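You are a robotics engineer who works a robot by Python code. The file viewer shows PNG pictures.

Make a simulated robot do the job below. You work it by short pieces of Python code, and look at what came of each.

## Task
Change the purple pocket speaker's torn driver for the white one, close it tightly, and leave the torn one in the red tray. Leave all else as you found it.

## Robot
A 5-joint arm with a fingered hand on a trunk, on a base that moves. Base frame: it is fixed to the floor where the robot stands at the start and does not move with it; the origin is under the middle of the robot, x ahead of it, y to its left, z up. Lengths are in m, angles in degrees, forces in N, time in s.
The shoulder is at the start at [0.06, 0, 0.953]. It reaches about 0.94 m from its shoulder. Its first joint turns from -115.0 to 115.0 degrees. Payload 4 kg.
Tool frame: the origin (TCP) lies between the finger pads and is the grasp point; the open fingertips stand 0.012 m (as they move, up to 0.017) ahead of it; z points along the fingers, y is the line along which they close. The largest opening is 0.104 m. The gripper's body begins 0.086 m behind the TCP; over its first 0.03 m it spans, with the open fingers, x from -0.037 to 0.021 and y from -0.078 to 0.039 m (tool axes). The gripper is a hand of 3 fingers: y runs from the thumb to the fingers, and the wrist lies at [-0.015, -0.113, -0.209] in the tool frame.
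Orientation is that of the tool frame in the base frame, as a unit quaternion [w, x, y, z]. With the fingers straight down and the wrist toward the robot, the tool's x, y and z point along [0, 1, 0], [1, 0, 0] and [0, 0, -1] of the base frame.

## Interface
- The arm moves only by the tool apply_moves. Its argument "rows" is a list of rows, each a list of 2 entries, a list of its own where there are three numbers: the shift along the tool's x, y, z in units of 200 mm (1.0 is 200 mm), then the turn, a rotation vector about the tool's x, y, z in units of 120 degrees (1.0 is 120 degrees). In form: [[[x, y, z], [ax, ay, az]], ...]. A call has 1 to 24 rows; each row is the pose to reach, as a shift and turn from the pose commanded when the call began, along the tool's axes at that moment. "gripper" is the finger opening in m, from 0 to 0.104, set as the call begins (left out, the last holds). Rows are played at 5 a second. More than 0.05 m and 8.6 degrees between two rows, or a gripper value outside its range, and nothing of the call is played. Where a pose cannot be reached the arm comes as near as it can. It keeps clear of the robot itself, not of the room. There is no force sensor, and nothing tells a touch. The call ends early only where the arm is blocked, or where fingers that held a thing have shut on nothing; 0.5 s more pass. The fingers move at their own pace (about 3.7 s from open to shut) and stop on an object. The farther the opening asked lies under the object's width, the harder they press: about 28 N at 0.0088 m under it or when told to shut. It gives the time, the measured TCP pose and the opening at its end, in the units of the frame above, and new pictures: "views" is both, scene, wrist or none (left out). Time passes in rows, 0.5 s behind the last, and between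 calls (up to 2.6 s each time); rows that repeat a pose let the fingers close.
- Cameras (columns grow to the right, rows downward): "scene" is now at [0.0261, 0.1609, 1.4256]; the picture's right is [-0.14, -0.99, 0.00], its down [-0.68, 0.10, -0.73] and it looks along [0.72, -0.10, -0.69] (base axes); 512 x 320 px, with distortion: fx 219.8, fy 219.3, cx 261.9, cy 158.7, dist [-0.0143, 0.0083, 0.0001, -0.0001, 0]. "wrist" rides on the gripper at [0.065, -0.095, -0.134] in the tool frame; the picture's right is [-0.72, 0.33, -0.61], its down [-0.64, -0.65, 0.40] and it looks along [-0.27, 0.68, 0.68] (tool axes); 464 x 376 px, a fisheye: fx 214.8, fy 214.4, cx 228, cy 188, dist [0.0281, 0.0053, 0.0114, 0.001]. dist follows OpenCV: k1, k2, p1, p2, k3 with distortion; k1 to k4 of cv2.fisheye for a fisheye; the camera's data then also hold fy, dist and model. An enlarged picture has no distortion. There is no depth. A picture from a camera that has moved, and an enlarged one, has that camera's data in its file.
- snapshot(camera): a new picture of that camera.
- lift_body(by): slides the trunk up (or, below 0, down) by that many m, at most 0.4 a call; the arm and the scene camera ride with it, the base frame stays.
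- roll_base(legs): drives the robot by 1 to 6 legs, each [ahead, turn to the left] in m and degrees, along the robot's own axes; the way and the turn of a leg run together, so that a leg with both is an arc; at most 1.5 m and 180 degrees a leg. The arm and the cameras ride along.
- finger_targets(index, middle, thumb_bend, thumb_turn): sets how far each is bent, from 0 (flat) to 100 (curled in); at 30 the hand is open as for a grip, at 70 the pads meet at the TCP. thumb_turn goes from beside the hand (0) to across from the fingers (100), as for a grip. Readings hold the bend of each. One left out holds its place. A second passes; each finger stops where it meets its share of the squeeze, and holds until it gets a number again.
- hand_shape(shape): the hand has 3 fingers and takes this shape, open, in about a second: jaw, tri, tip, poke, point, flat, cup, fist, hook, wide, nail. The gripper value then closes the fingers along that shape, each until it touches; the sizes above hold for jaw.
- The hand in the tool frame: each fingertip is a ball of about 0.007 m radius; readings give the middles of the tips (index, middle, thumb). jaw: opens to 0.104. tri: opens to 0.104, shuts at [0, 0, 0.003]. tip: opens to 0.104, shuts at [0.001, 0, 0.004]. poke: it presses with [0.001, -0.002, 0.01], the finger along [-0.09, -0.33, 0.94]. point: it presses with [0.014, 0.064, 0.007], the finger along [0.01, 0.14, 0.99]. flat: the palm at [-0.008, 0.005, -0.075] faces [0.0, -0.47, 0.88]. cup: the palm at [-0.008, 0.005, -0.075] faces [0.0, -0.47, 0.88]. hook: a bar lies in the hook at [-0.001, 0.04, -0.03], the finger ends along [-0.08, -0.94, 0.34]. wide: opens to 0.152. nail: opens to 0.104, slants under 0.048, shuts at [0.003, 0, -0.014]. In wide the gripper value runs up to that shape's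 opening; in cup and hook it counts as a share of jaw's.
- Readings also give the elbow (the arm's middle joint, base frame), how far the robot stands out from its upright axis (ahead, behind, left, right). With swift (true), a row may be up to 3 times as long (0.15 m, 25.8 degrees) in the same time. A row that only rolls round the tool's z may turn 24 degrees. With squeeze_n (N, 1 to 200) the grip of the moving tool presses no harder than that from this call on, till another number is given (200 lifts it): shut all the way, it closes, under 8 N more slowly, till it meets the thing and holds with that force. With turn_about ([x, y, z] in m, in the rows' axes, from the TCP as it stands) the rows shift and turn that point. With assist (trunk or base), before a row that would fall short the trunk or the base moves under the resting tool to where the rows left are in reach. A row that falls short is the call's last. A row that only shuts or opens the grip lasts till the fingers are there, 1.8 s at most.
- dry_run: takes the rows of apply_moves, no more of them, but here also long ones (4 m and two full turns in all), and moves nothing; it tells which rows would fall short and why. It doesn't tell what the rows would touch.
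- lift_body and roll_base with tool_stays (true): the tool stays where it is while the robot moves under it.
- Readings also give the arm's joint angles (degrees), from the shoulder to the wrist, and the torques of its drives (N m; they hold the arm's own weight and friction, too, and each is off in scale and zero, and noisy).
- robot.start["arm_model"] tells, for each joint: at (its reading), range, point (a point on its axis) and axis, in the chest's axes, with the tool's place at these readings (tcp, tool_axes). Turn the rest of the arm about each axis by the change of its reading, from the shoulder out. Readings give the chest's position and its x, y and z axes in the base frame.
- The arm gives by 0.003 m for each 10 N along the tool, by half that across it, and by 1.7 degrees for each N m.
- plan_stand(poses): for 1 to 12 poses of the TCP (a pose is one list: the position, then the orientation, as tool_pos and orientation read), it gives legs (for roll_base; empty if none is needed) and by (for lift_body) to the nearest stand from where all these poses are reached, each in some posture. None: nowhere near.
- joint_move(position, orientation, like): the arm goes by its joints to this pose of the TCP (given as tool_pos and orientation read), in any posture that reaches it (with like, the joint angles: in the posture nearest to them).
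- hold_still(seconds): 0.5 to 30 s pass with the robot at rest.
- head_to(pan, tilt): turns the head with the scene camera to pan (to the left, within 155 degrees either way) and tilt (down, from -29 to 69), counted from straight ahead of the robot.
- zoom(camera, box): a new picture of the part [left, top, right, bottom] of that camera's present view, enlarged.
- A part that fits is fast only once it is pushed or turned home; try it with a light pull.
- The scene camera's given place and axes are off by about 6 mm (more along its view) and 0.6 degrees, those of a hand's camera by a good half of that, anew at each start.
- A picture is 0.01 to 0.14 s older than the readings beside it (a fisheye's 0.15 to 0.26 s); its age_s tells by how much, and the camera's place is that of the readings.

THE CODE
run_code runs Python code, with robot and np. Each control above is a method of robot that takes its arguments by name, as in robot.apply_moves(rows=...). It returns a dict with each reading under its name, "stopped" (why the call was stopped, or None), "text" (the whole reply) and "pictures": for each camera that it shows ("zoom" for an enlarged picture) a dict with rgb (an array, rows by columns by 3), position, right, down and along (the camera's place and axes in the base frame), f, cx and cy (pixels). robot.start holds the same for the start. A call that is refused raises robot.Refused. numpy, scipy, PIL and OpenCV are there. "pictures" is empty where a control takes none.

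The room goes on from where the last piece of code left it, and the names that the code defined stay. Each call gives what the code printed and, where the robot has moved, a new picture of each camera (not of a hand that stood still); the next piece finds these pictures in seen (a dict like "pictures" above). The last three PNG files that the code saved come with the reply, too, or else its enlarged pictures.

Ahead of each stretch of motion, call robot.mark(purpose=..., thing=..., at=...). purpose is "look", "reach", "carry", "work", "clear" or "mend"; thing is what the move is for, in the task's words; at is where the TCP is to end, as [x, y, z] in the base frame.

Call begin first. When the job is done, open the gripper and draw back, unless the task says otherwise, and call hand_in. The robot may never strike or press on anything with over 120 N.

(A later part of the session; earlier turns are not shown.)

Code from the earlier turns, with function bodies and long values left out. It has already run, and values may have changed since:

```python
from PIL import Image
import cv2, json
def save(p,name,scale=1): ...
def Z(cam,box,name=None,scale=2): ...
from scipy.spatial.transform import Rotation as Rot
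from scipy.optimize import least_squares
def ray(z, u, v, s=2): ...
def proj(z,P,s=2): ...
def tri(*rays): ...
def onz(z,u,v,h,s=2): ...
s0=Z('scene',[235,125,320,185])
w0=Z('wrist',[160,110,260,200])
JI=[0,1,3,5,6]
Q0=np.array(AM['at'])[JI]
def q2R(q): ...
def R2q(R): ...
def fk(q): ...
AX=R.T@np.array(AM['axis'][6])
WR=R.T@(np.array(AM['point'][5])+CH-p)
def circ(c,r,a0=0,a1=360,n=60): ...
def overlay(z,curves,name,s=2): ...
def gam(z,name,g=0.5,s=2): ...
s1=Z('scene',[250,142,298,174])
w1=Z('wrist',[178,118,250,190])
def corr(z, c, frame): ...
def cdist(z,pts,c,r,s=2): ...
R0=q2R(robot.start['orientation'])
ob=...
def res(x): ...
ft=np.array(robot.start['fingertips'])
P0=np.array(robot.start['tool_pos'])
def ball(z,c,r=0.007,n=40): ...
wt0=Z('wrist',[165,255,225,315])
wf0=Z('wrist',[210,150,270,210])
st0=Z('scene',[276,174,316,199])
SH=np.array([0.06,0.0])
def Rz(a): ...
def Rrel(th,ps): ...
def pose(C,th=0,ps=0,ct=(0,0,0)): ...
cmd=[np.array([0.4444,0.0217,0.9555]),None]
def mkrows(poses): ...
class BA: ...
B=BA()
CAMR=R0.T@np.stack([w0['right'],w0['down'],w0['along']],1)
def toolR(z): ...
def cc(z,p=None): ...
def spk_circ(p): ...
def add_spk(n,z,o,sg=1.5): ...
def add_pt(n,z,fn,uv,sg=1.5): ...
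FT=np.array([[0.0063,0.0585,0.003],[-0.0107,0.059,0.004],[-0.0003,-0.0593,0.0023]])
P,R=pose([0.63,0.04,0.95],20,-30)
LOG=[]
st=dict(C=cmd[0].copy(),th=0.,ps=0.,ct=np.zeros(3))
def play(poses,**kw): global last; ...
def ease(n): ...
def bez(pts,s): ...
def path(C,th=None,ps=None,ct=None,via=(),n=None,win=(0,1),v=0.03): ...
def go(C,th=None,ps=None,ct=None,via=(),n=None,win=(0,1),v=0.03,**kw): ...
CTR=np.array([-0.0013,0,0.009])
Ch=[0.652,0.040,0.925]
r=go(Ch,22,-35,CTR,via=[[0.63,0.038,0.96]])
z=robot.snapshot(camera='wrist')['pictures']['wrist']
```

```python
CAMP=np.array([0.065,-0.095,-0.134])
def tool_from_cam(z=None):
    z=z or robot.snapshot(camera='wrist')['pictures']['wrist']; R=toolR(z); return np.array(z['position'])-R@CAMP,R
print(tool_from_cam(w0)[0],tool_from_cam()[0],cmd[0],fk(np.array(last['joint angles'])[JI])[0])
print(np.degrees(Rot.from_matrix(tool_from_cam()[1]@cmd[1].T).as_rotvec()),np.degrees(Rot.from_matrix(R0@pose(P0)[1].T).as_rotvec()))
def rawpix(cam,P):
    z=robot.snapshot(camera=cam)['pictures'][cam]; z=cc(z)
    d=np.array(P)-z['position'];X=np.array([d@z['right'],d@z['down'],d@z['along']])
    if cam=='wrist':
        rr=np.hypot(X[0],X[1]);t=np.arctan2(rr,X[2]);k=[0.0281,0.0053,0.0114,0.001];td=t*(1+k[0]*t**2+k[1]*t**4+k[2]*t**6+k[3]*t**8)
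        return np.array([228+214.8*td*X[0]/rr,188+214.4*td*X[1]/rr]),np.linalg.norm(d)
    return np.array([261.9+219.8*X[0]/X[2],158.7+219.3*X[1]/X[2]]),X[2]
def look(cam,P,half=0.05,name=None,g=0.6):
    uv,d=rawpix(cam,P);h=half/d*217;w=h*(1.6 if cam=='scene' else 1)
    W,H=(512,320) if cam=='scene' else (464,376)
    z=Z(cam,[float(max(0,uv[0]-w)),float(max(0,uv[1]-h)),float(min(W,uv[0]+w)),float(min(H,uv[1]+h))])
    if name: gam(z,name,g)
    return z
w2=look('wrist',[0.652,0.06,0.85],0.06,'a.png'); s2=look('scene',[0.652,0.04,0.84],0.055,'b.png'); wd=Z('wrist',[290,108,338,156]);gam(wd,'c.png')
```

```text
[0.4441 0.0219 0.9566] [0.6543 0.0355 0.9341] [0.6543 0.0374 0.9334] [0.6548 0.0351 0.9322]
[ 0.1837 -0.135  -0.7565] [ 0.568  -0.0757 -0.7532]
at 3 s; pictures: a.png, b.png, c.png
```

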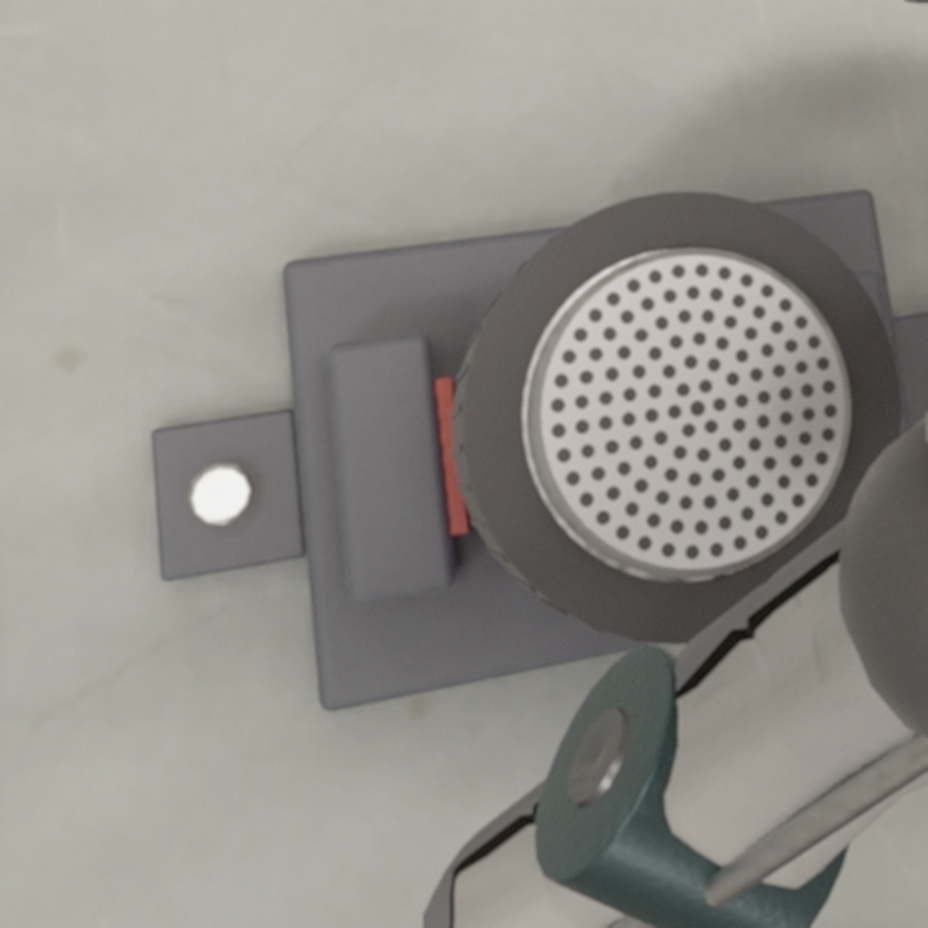

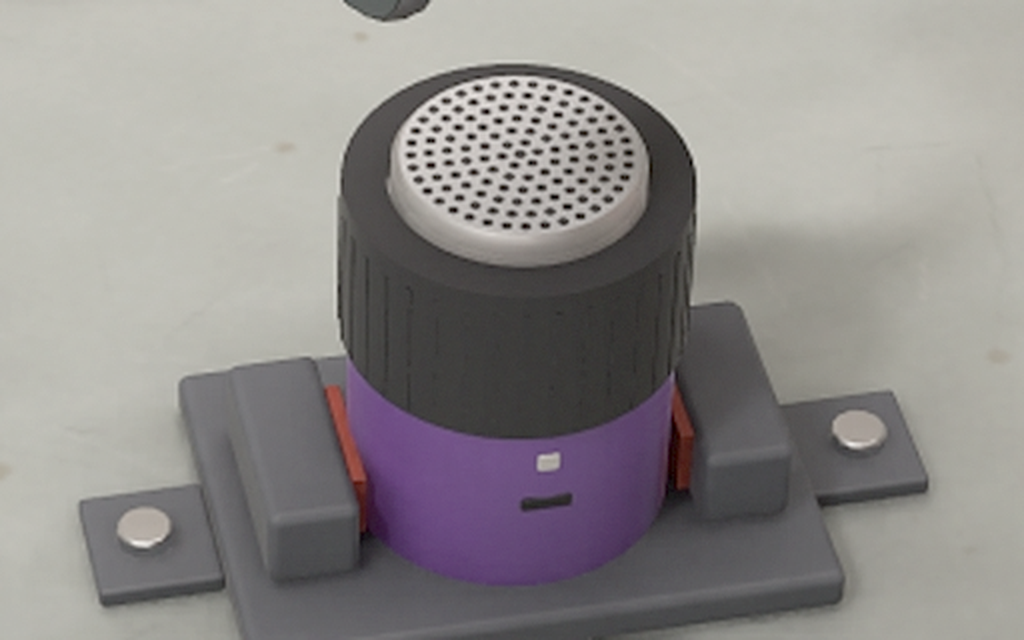

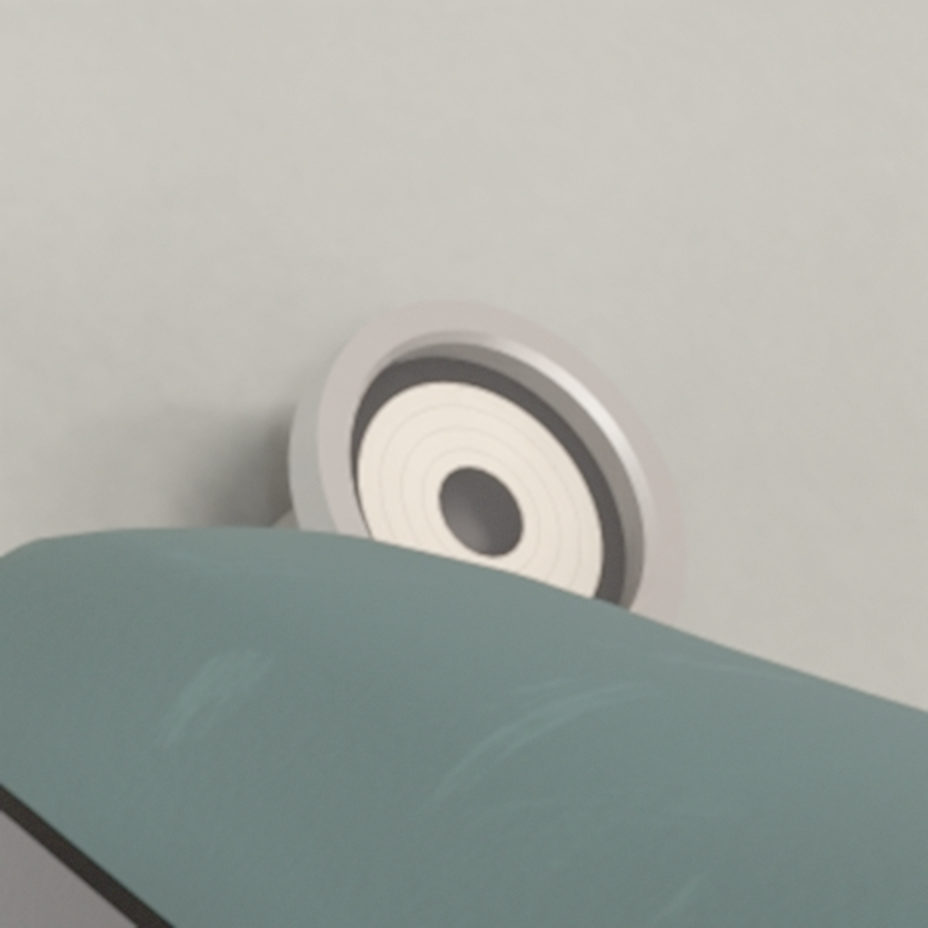

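```python
Rf=fk(Q0)[1]; Pst=np.array([0.4444,0.0217,0.9555]); D=Rf@pose(Pst)[1].T
cmd[0]=Pst+D@(cmd[0]-Pst)+[-0.0001,0,0.0008]; cmd[1]=D@cmd[1]
CAMR=Rf.T@np.stack([w0['right'],w0['down'],w0['along']],1)
P0,R0=tool_from_cam(w0)
def camerr():
    p,R=tool_from_cam(); print('cam-cmd mm',((p-cmd[0])*1000).round(2),'deg',np.degrees(Rot.from_matrix(R@cmd[1].T).as_rotvec()).round(2)); return p,R
camerr();print(P0,s2['position'],s2['along'],s1['position'],s1['along'])
def blob(z,uv,rad=9,dark=True,s=2):
    g=np.array(Image.fromarray(z['rgb'].astype(np.uint8)).convert('L').resize((z['rgb'].shape[1]*s,z['rgb'].shape[0]*s),Image.BICUBIC)).astype(float)
    uv=np.array(uv,float);Y,X=np.mgrid[:g.shape[0],:g.shape[1]]
    for i in range(4):
        m=(X-uv[0])**2+(Y-uv[1])**2<rad**2; v=g[m]*(-1 if dark else 1); w=np.clip(v-(v.max()+v.min())/2,0,None); uv=np.array([X[m]@w,Y[m]@w])/w.sum()
    return uv
B.add('gc',[0.652,0.04])
for n,z,uv in(('g2',w2,(697,409)),('gs2',s2,(521,154)),('gs1',s1,(490,149)),('g1',w1,(643,291))):
    b=blob(z,uv,8);print(b);add_pt(n,z,lambda p:np.r_[p['gc'],p['zt']+p['hg']],b,1)
add_spk('w2',w2,dict(top=[(690,192),(560,231),(465,430),(530,580),(660,642),(899,380),(830,252)]))
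add_spk('s2',s2,dict(top=[(342,180),(518,64),(696,185),(520,297)],bot=[(400,411),(520,440),(620,418)],pb=[(420,561),(515,585),(610,562)],gb=[(520,267)]))
add_pt('b2',w2,lambda p:p['bolt'],(220.5,494.5));add_pt('bs2',s2,lambda p:p['bolt'],(144,526))
B.solve()
overlay(cc(w2),[circ(*v) for v in spk_circ(B.p).values()],'a.png')
```

```text
cam-cmd mm [-0.41  0.28 -0.22] deg [-0.31 -0.02 -0.04]
[0.444  0.0216 0.9566] [0.0262 0.1609 1.4256] [ 0.7213 -0.1011 -0.6852] [0.0261 0.1609 1.4256] [ 0.7214 -0.1011 -0.6851]
[697.1505 407.9905]
[519.6795 153.7025]
[488.5272 148.4163]
[638.6536 291.5912]
cost 54.5 112 {'s1': 0.8, 'w1': 0.9, 'b': 0.3, 'bw': 0.2, 'c': 1.2, 'cw': 0.9, 't': 0.9, 'tw': 0.5, 'fi': 0.3, 'fm': 0.6, 'ft': 0.7, 'fts': 0.4, 'g2': 0.5, 'gs2': 0.7, 'gs1': 1.1, 'g1': 7.9, 'w2': 0.9, 's2': 1.2, 'b2': 0.0, 'bs2': 0.1}
cs [ 0.0027  0.0028 -0.0023  0.0032 -0.0024  0.0015] +- [0.0022 0.0022 0.0025 0.003  0.0025 0.0027]
cw [-0.0032  0.0009  0.0016  0.0025 -0.0088  0.0088] +- [0.0008 0.001  0.0011 0.002  0.0026 0.0018]
c [0.649  0.0378] +- [0.0005 0.0005]
zt [0.8745] +- [0.0009]
r [0.0292] +- [0.0001]
h [0.0316] +- [0.0002]
hg [0.005] +- [0.0001]
rg [0.0202] +- [0.0001]
rgb [0.0216] +- [0.0001]
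hp [0.0678] +- [0.0006]
rp [0.0275] +- [0.0004]
bolt [0.6454 0.1018 0.8061] +- [0.0006 0.0007 0.0009]
tz [0.8002] +- [0.0034]
card [ 0.8245 -0.0001] +- [0.005  0.0012]
tab [0.6334 0.1104] +- [0.0033 0.0007]
gc [0.649  0.0379] +- [0.0005 0.0005]
at 3 s; pictures: a.png
```

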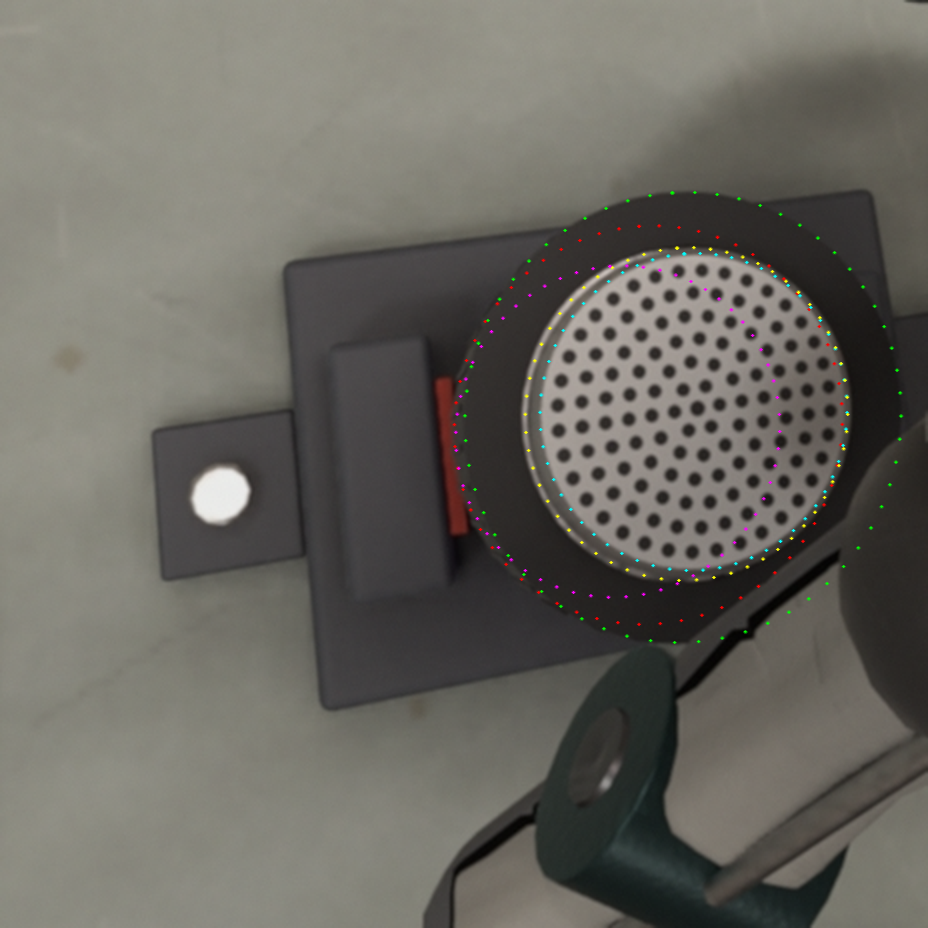

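```python
B.f=[f for f in B.f if f[0]!='g1'];B.solve(['c','zt','cw','cs'])
Cg=np.r_[B.p['c'],B.p['zt'][0]-0.0155]
robot.mark(purpose='reach',thing="purple pocket speaker's screw ring",at=pose(Cg,22,-35,CTR)[0].tolist())
r=go(Cg,v=0.018,gripper=0.078)
camerr();print(r['fingertips'])
def tips(r=None):
    p,R=tool_from_cam(); return np.array([p+R@np.array(f) for f in (r or last)['fingertips']])
print(tips()-np.r_[B.p['c'],B.p['zt']])
w3=look('wrist',Cg,0.06); s3=look('scene',Cg,0.055)
def ov(z,curves,name,g=0.6):
    zz=cc(z);zz['rgb']=255*(z['rgb']/255.)**g;overlay(zz,curves,name)
for z,n in((w3,'a.png'),(s3,'b.png')): ov(z,[circ(*spk_circ(B.p)[k]) for k in('top','bot')]+[ball(z,t) for t in tips()],n)
```

```text
cost 33.8 110 {'s1': 0.8, 'w1': 0.9, 'b': 0.2, 'bw': 0.2, 'c': 1.1, 'cw': 0.8, 't': 0.9, 'tw': 0.5, 'fi': 0.3, 'fm': 0.5, 'ft': 0.6, 'fts': 0.3, 'g2': 0.3, 'gs2': 0.7, 'gs1': 0.7, 'w2': 0.9, 's2': 1.1, 'b2': 0.0, 'bs2': 0.1}
c [0.649  0.0378] +- [0.0005 0.0005]
zt [0.8744] +- [0.0009]
cw [-0.0031  0.001   0.0015  0.0032 -0.009   0.0085] +- [0.0008 0.001  0.0011 0.002  0.0026 0.0018]
cs [ 0.0025  0.0029 -0.0014  0.0031 -0.0017  0.0016] +- [0.0022 0.0022 0.0025 0.003  0.0025 0.0026]
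t 4.9 stop None pos [0.6519, 0.0347, 0.8669] err mm [ 0.6 -0.5 -0.4] deg [-0.11  0.07  0.07] gap 0.0771 bend [41.0, 40.0, 40.0, 99.0]
cam-cmd mm [-1.31  0.07  0.36] deg [ 0.04 -0.03  0.  ]
[[0.0061, 0.0449, 0.0032], [-0.0112, 0.0467, 0.004], [-0.0004, -0.0464, 0.0031]]
[[ 0.0384 -0.0206 -0.0251]
 [ 0.0288 -0.0341 -0.0303]
 [-0.035   0.023   0.0078]]
at 5 s; pictures: scene, wrist, a.png, b.png
```

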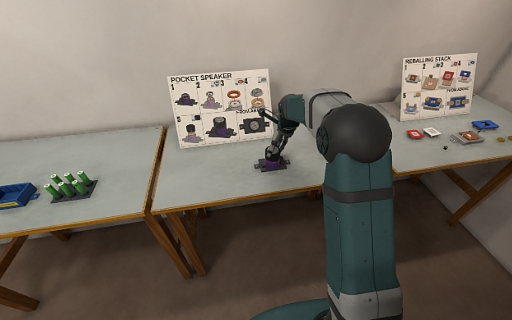

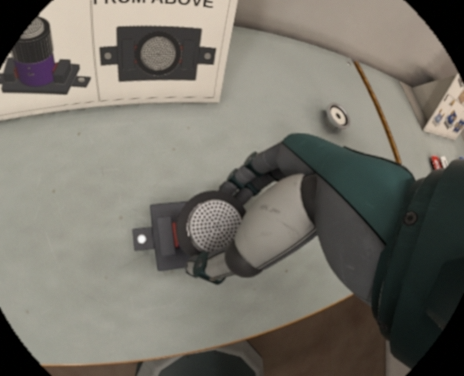

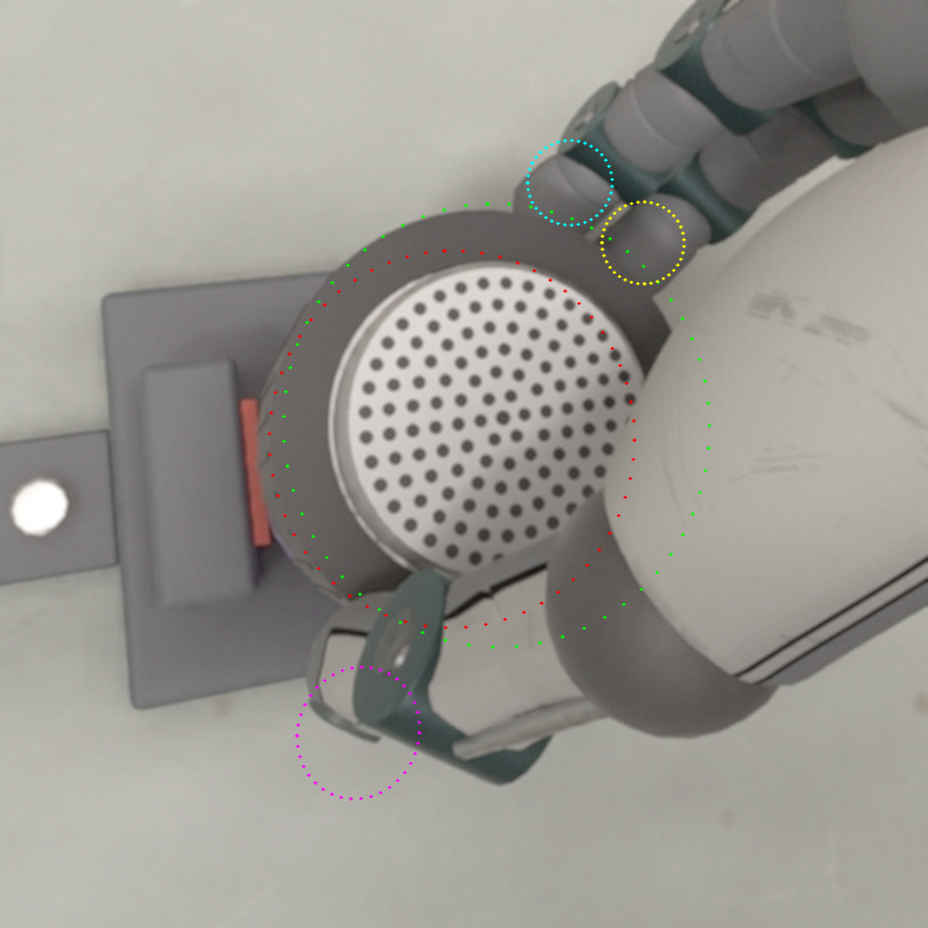

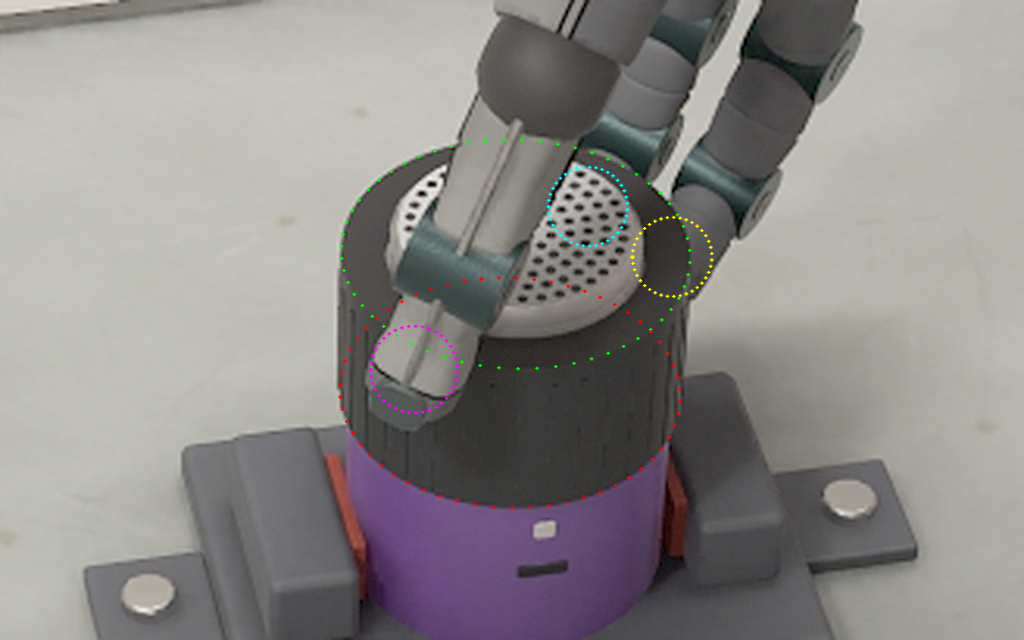

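```python
camerr()
w3b=look('wrist',Cg,0.06); s3b=look('scene',Cg,0.055)
print({k:v for k,v in w3.items() if k!='rgb'});print({k:v for k,v in w3b.items() if k!='rgb'})
for z,n in((w3b,'a.png'),(s3b,'b.png')): ov(z,[circ(*spk_circ(B.p)[k]) for k in('top','bot')]+[ball(z,t) for t in tips()],n)
print(robot.dry_run(rows=[[[0,0,0],[0,0,0]]])['text'],tips())
```

```text
cam-cmd mm [-1.31  0.07  0.36] deg [ 0.04 -0.03  0.  ]
{'position': array([0.6406, 0.0804, 1.0382]), 'right': array([-0.1035, -0.9562,  0.2739]), 'down': array([-0.9652,  0.03  , -0.2597]), 'along': array([ 0.2401, -0.2911, -0.926 ]), 'f': 611.1, 'cx': 282.4, 'cy': 97.2, 'age_s': 0.227}
{'position': array([0.6406, 0.0804, 1.0382]), 'right': array([-0.1035, -0.9562,  0.2739]), 'down': array([-0.9652,  0.03  , -0.2597]), 'along': array([ 0.2401, -0.2911, -0.926 ]), 'f': 611.1, 'cx': 282.4, 'cy': 97.2, 'age_s': 0.227}
every row is in reach
fingertips at the last pose, as now bent (base frame): [[0.689, 0.017, 0.848], [0.679, 0.004, 0.843], [0.615, 0.061, 0.882]] [[0.6874 0.0172 0.8493]
 [0.6778 0.0037 0.8441]
 [0.6139 0.0608 0.8822]]
at 5 s; pictures: scene, wrist, a.png, b.png
```

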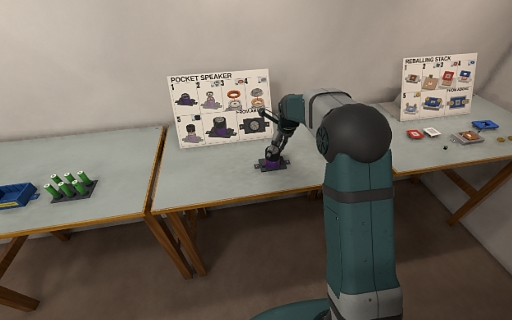

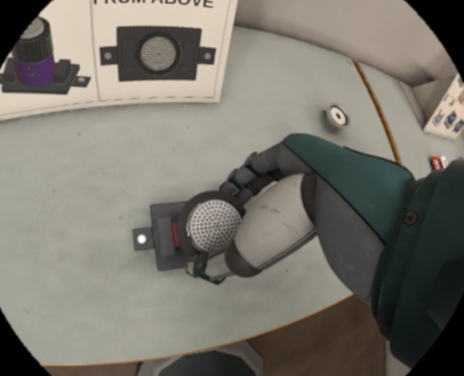

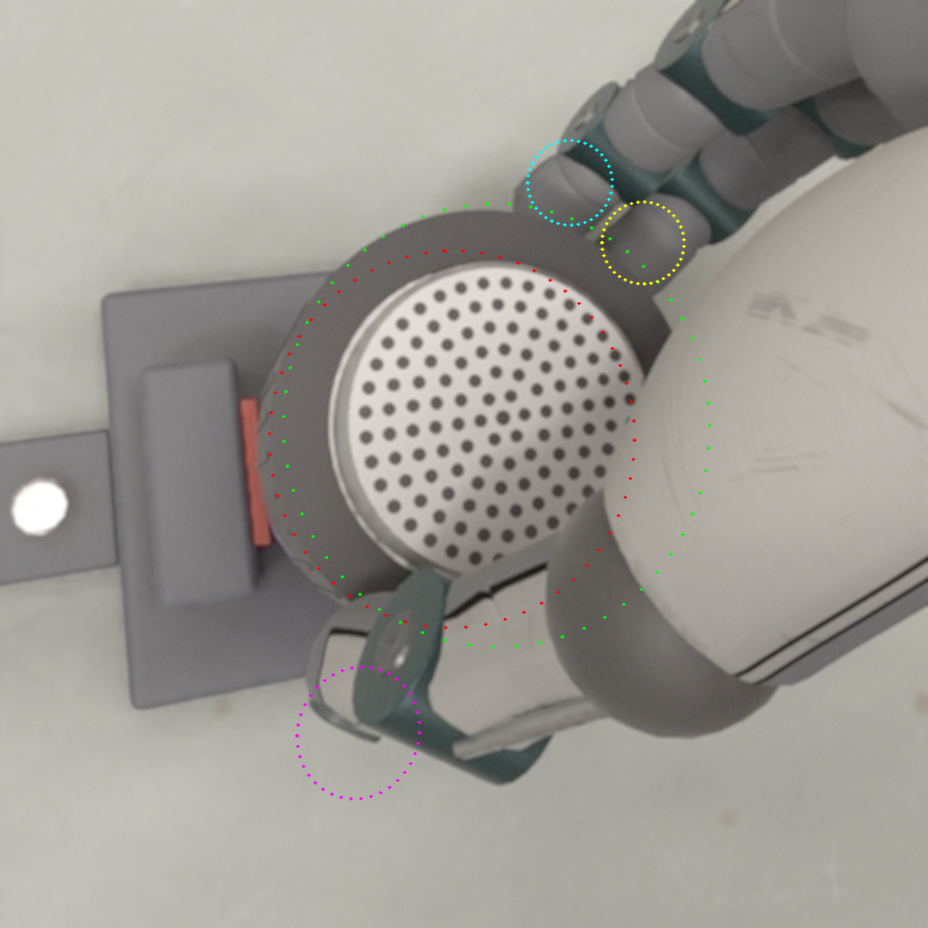

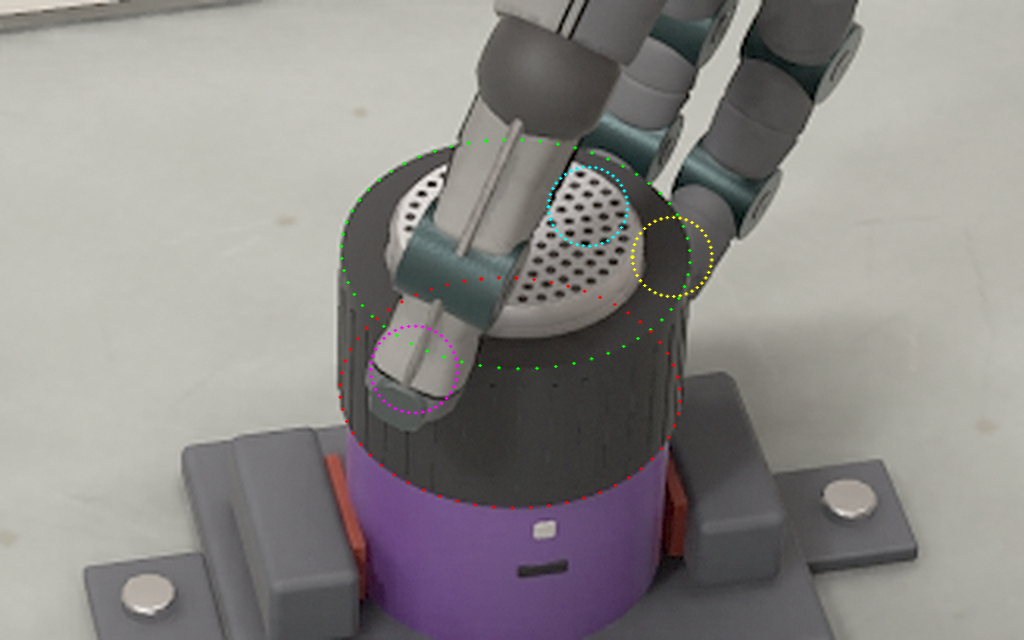

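```python
print(proj(cc(w3),B.p['bolt']),'vs 40,506', proj(cc(w3),np.r_[B.p['gc'],B.p['zt']+B.p['hg']]),blob(w3,(503,418),9))
sp=onz(cc(w2),419,708,0.8);print(sp,proj(cc(w3),sp),'vs 221,707')
print(tri(ray(cc(w3),355,668),ray(cc(s3),413,380)),tips()[2])
uv,_=rawpix('wrist',np.r_[B.p['card'],B.p['tz']]);print(uv)
wc3=look('wrist',np.r_[B.p['card'],B.p['tz']],0.05);ov(wc3,[circ(np.r_[B.p['card'],B.p['tz']],0.002)],'a.png')
wt3=look('wrist',tips()[2],0.03);ov(wt3,[ball(wt3,t) for t in tips()],'b.png')
sh3=look('scene',cmd[0]+[0,0,0.09],0.11);ov(sh3,[ball(sh3,t) for t in tips()]+[ball(sh3,cc(w3)['position'],0.003)],'c.png')
```

```text
[[ 47.8372 501.8751]] vs 40,506 [[515.7403 411.061 ]] [502.6687 417.4628]
[0.6083 0.073  0.8   ] [[231.8673 703.2535]] vs 221,707
(array([0.6199, 0.0599, 0.8741]), [0.0, 0.0]) [0.6139 0.0608 0.8822]
[220.1776 100.0011]
at 5 s; pictures: a.png, b.png, c.png
```

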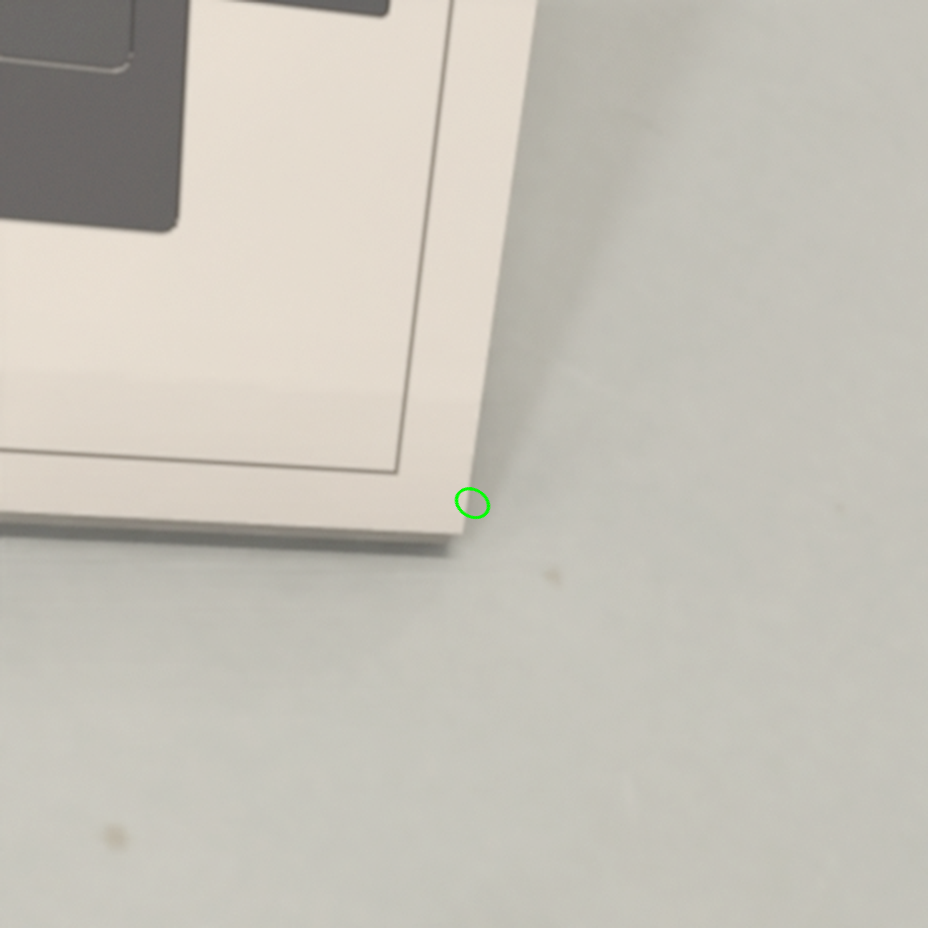

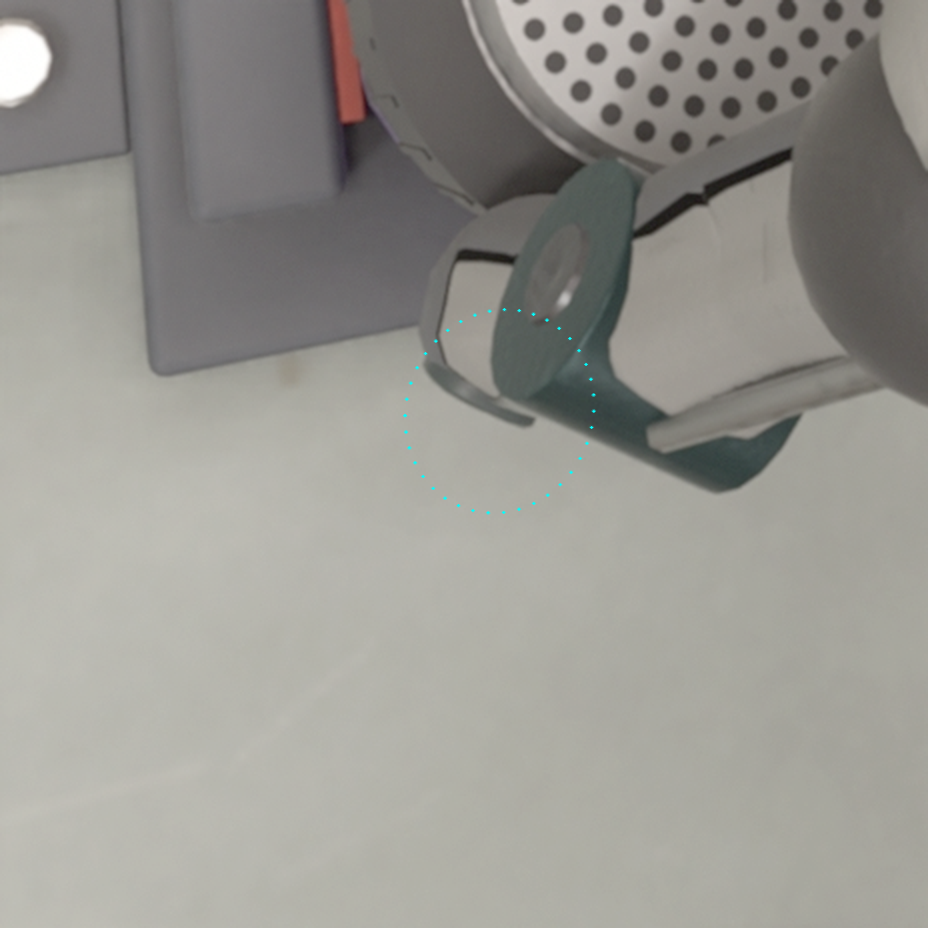

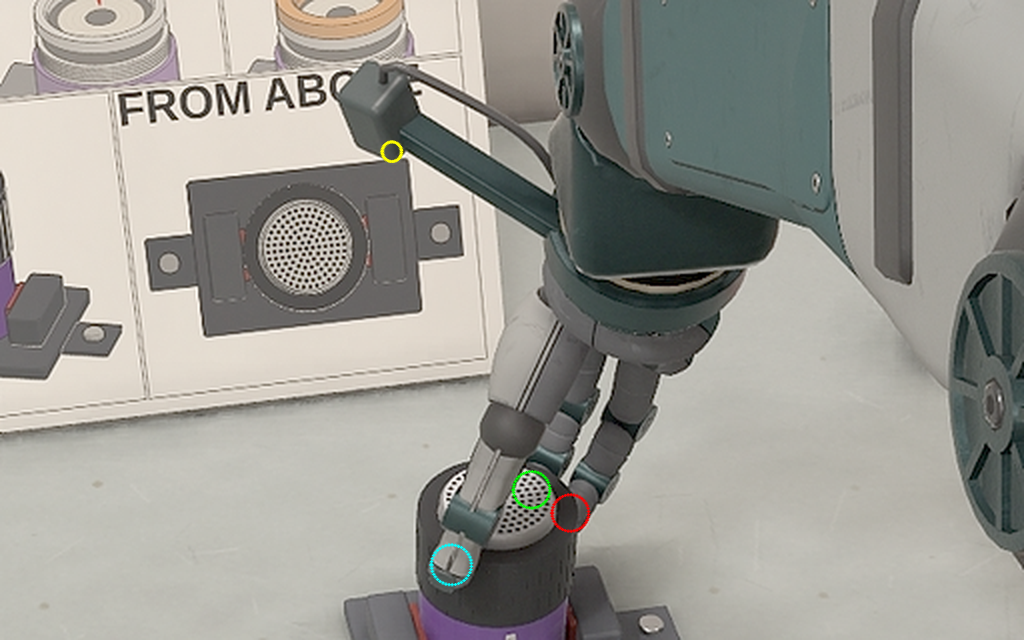

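```python
w3pose=(cmd[0].copy(),cmd[1].copy(),len(LOG)-1)
robot.mark(purpose='reach',thing="purple pocket speaker's screw ring",at=cmd[0].tolist())
r=play([tuple(cmd)],gripper=0.0,squeeze_n=28)
camerr();print(r['fingertips'],r['joint torques'])
w4=look('wrist',Cg,0.06); s4=look('scene',Cg,0.055)
for z,n in((w4,'a.png'),(s4,'b.png')): ov(z,[circ(*spk_circ(B.p)[k]) for k in('top','bot')]+[ball(z,t) for t in tips()],n)
```

```text
t 6.6 stop None pos [0.6523, 0.0341, 0.8713] err mm [ 1.  -1.1  4. ] deg [ 0.09 -0.05 -0.07] gap 0.0465 bend [51.0, 51.0, 53.0, 100.0]
cam-cmd mm [ 1.6  -1.56  2.64] deg [ 0.05  0.05 -0.22]
[[0.0058, 0.0309, 0.0036], [-0.0108, 0.0319, 0.0043], [0.0003, -0.0304, 0.0026]] [-2.43, -10.98, 0.55, -5.26, -0.08, 0.32, -0.17]
at 7 s; pictures: scene, wrist, a.png, b.png
```

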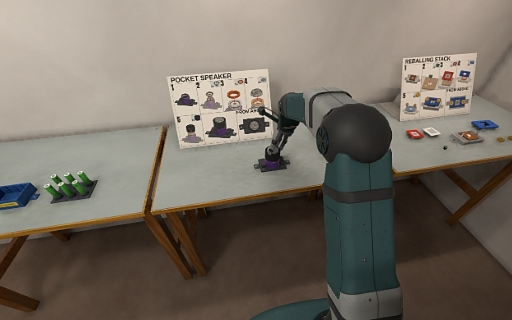

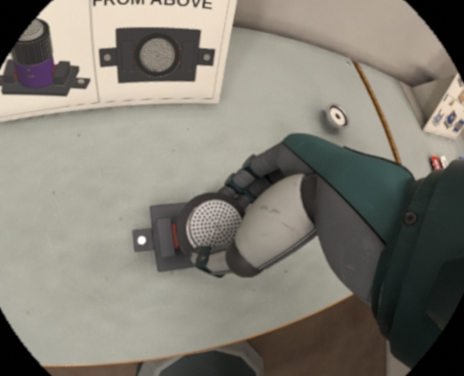

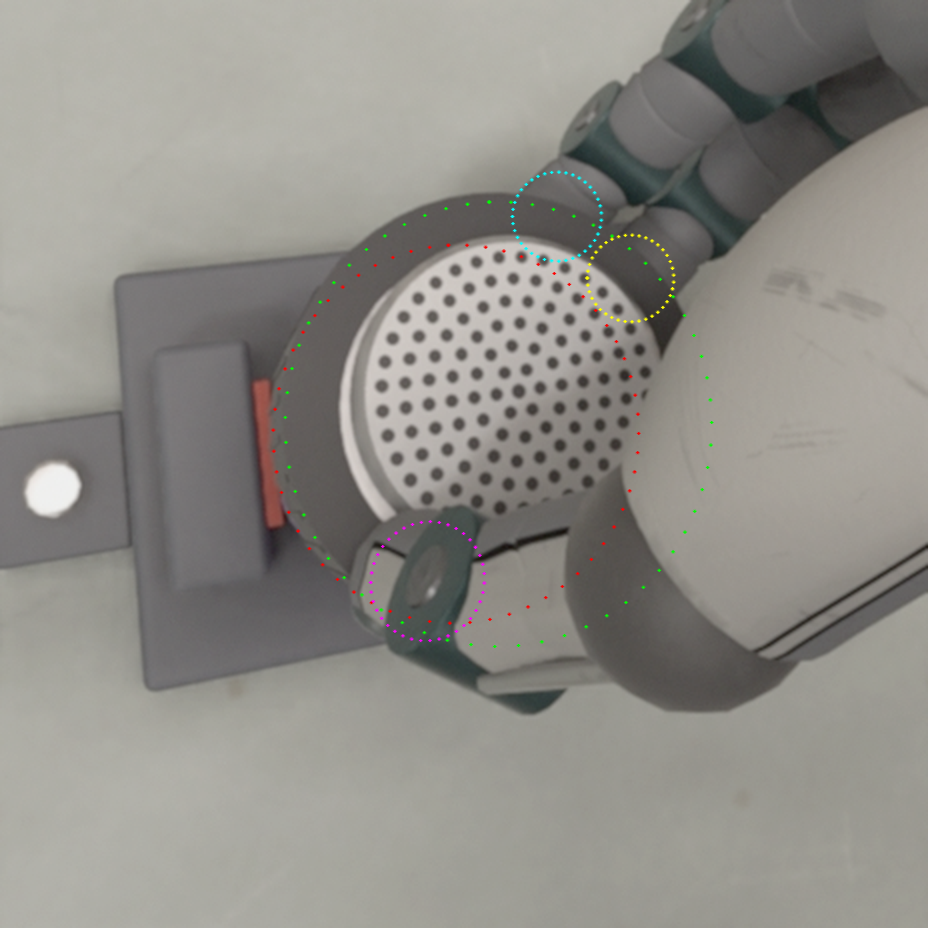

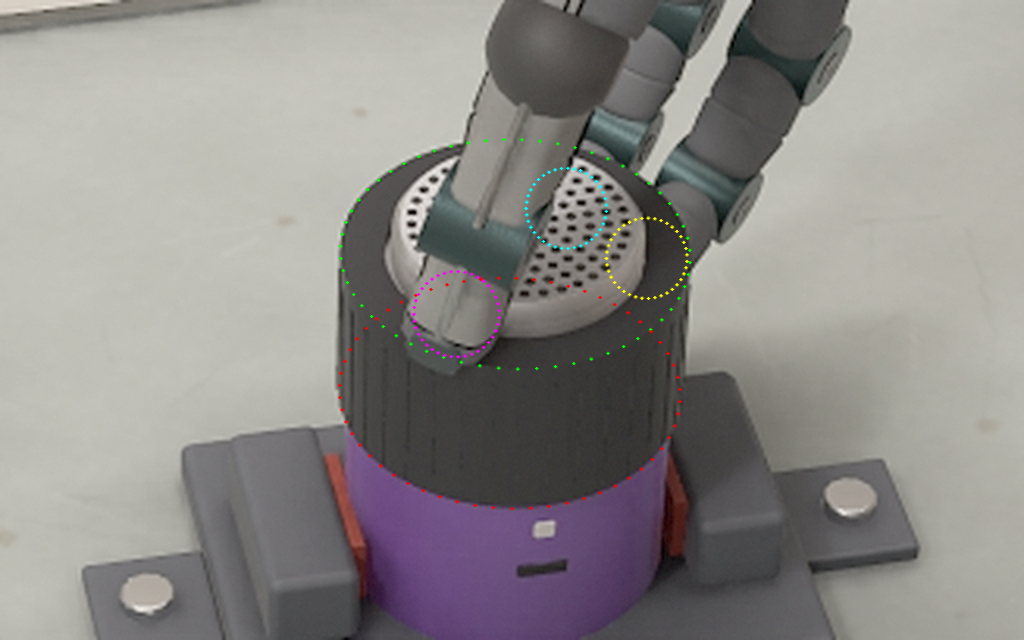

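```python
def tz_(z,p=None):
    # wrist picture with its camera in the tool frame
    z=dict(z);z['position']=CAMP.copy();z['right'],z['down'],z['along']=CAMR.T
    return corr(z,(p or B.p)['cw'],np.eye(3))
def rect(z,o,eu,ev,nu,nv,res,g=0.6,grid=0.01):
    U,V=np.meshgrid(np.arange(nu)*res,np.arange(nv)*res)
    P=np.array(o)+U.reshape(-1,1)*np.array(eu)+V.reshape(-1,1)*np.array(ev)
    uv=proj(z,P,1).reshape(nv,nu,2).astype(np.float32)
    im=cv2.remap((255*(z['rgb']/255.)**g).astype(np.uint8),uv[...,0],uv[...,1],cv2.INTER_CUBIC)
    if grid:
        k=int(round(grid/res))
        for i in range(0,nu,k):
            for j in range(0,nv,k): cv2.circle(im,(i,j),1,(0,255,0),-1)
    return im
def onx(z,u,v,x,s=2):
    o,d=ray(tz_(z),u,v,s);return o+d*(x-o[0])/d[0]
print('thumb ball',onx(wt0,365,545,0),onx(wt3,505,290,0),onx(w3,365,660,0),onx(w4,412,575,0))
print('thumb pin',onx(wt0,486,272,0.008),onx(wt3,556,274,0.008),onx(w4,424,578,0.008))
print('index pin',onx(wf0,387,284,0.014),onx(w3,587,118,0.014),onx(w4,588,119,0.014))
print('index pip',onx(wf0,603,150,0.014),onx(w3,687,28,0.014),onx(w4,690,18,0.014))
print('index ball',onx(wf0,356,420,0.006))
wa=Z('wrist',[170,140,320,290]);gam(wa,'a.png')
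print(tips()-np.r_[B.p['c'],B.p['zt']], tri(ray(cc(w4),412,575),ray(cc(s4),452,322)))
print([l[2]['joint torques'] for l in LOG])
```

```text
thumb ball [-0.     -0.0599  0.0029] [ 0.     -0.0357  0.011 ] [ 0.     -0.0367  0.0093] [ 0.     -0.0284  0.0083]
thumb pin [ 0.008  -0.0514 -0.0142] [ 0.008  -0.043  -0.0143] [ 0.008  -0.0379 -0.0132]
index pin [ 0.014   0.0533 -0.0111] [ 0.014   0.0437 -0.0108] [ 0.014   0.0371 -0.0105]
index pip [ 0.014   0.0503 -0.0312] [ 0.014   0.0513 -0.0306] [ 0.014   0.0483 -0.0289]
index ball [0.006  0.0585 0.0033]
[[ 0.0304 -0.0149 -0.0181]
 [ 0.0205 -0.0275 -0.0227]
 [-0.0194  0.0133  0.0047]] (array([0.6302, 0.0521, 0.8767]), [0.0005, 0.0005])
[[0.16, -14.2, 0.23, -10.21, -0.11, -0.81, -0.06], [0.23, -14.98, 0.55, -9.66, -0.14, -0.78, -0.03], [-2.43, -10.98, 0.55, -5.26, -0.08, 0.32, -0.17]]
at 7 s; pictures: a.png
```

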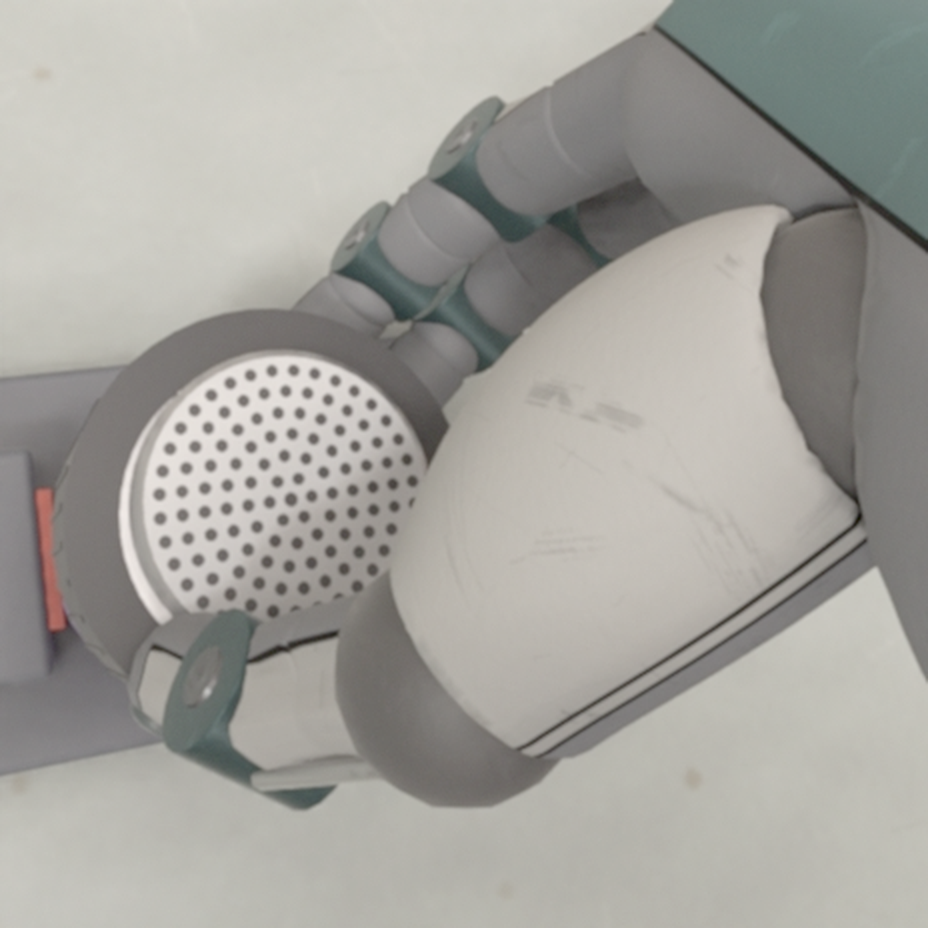

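```python
CTR=np.array([-0.0013,0,0.003])
Cg=np.array([0.649,0.0378,0.8575])
def go(C,th=None,ps=None,ct=None,via=(),n=None,win=(0,1),v=0.03,pre=0,post=0,**kw):
    out,new=path(C,th,ps,ct,via,n,win,v); out=[tuple(cmd)]*pre+out+[out[-1]]*post
    r=play(out,**kw); st.update(new); return r
robot.mark(purpose='mend',thing="purple pocket speaker's screw ring",at=pose(Cg,19,-35,CTR)[0].tolist())
r=play([tuple(cmd)],gripper=0.082)
r=go(Cg,19,-35,CTR,n=3,post=1)
camerr();print(r['fingertips'],r['joint torques'])
def tips(r=None): return np.array([cmd[0]+cmd[1]@np.array(f) for f in (r or last)['fingertips']])
def atcmd(z):
    z=dict(z);z['read']=(z['position'],toolR(z));z['position']=cmd[0]+cmd[1]@CAMP;z['right'],z['down'],z['along']=(cmd[1]@CAMR).T;return z
print(tips()-np.r_[B.p['c'],B.p['zt']])
w5=atcmd(look('wrist',Cg,0.06)); s5=look('scene',Cg,0.055); wc5=atcmd(look('wrist',np.r_[B.p['card'],B.p['tz']],0.06))
for z,n in((w5,'a.png'),(s5,'b.png'),(wc5,'c.png')): ov(z,[circ(*spk_circ(B.p)[k]) for k in('top','bot')]+[ball(z,t) for t in tips()],n)
```

```text
t 8.0 stop None pos [0.6514, 0.0348, 0.8671] err mm [ 0.1 -0.4 -0.2] deg [-0.01  0.12  0.08] gap 0.0823 bend [38.0, 38.0, 39.0, 98.0]
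t 8.9 stop None pos [0.6498, 0.0376, 0.8589] err mm [-0.3  0.1 -1.7] deg [-0.15 -0.11  0.09] gap 0.0821 bend [38.0, 38.0, 39.0, 98.0]
cam-cmd mm [-0.42  0.49 -0.38] deg [-0.   -0.14  0.03]
[[0.0058, 0.0475, 0.0042], [-0.0111, 0.0486, 0.0043], [-0.0002, -0.0486, 0.0034]] [0.12, -14.03, 0.16, -9.53, -0.12, -0.83, 0.03]
[[ 0.0412 -0.0199 -0.0316]
 [ 0.0315 -0.0329 -0.0365]
 [-0.0371  0.0272 -0.0012]]
at 9 s; pictures: scene, wrist, a.png, b.png, c.png
```

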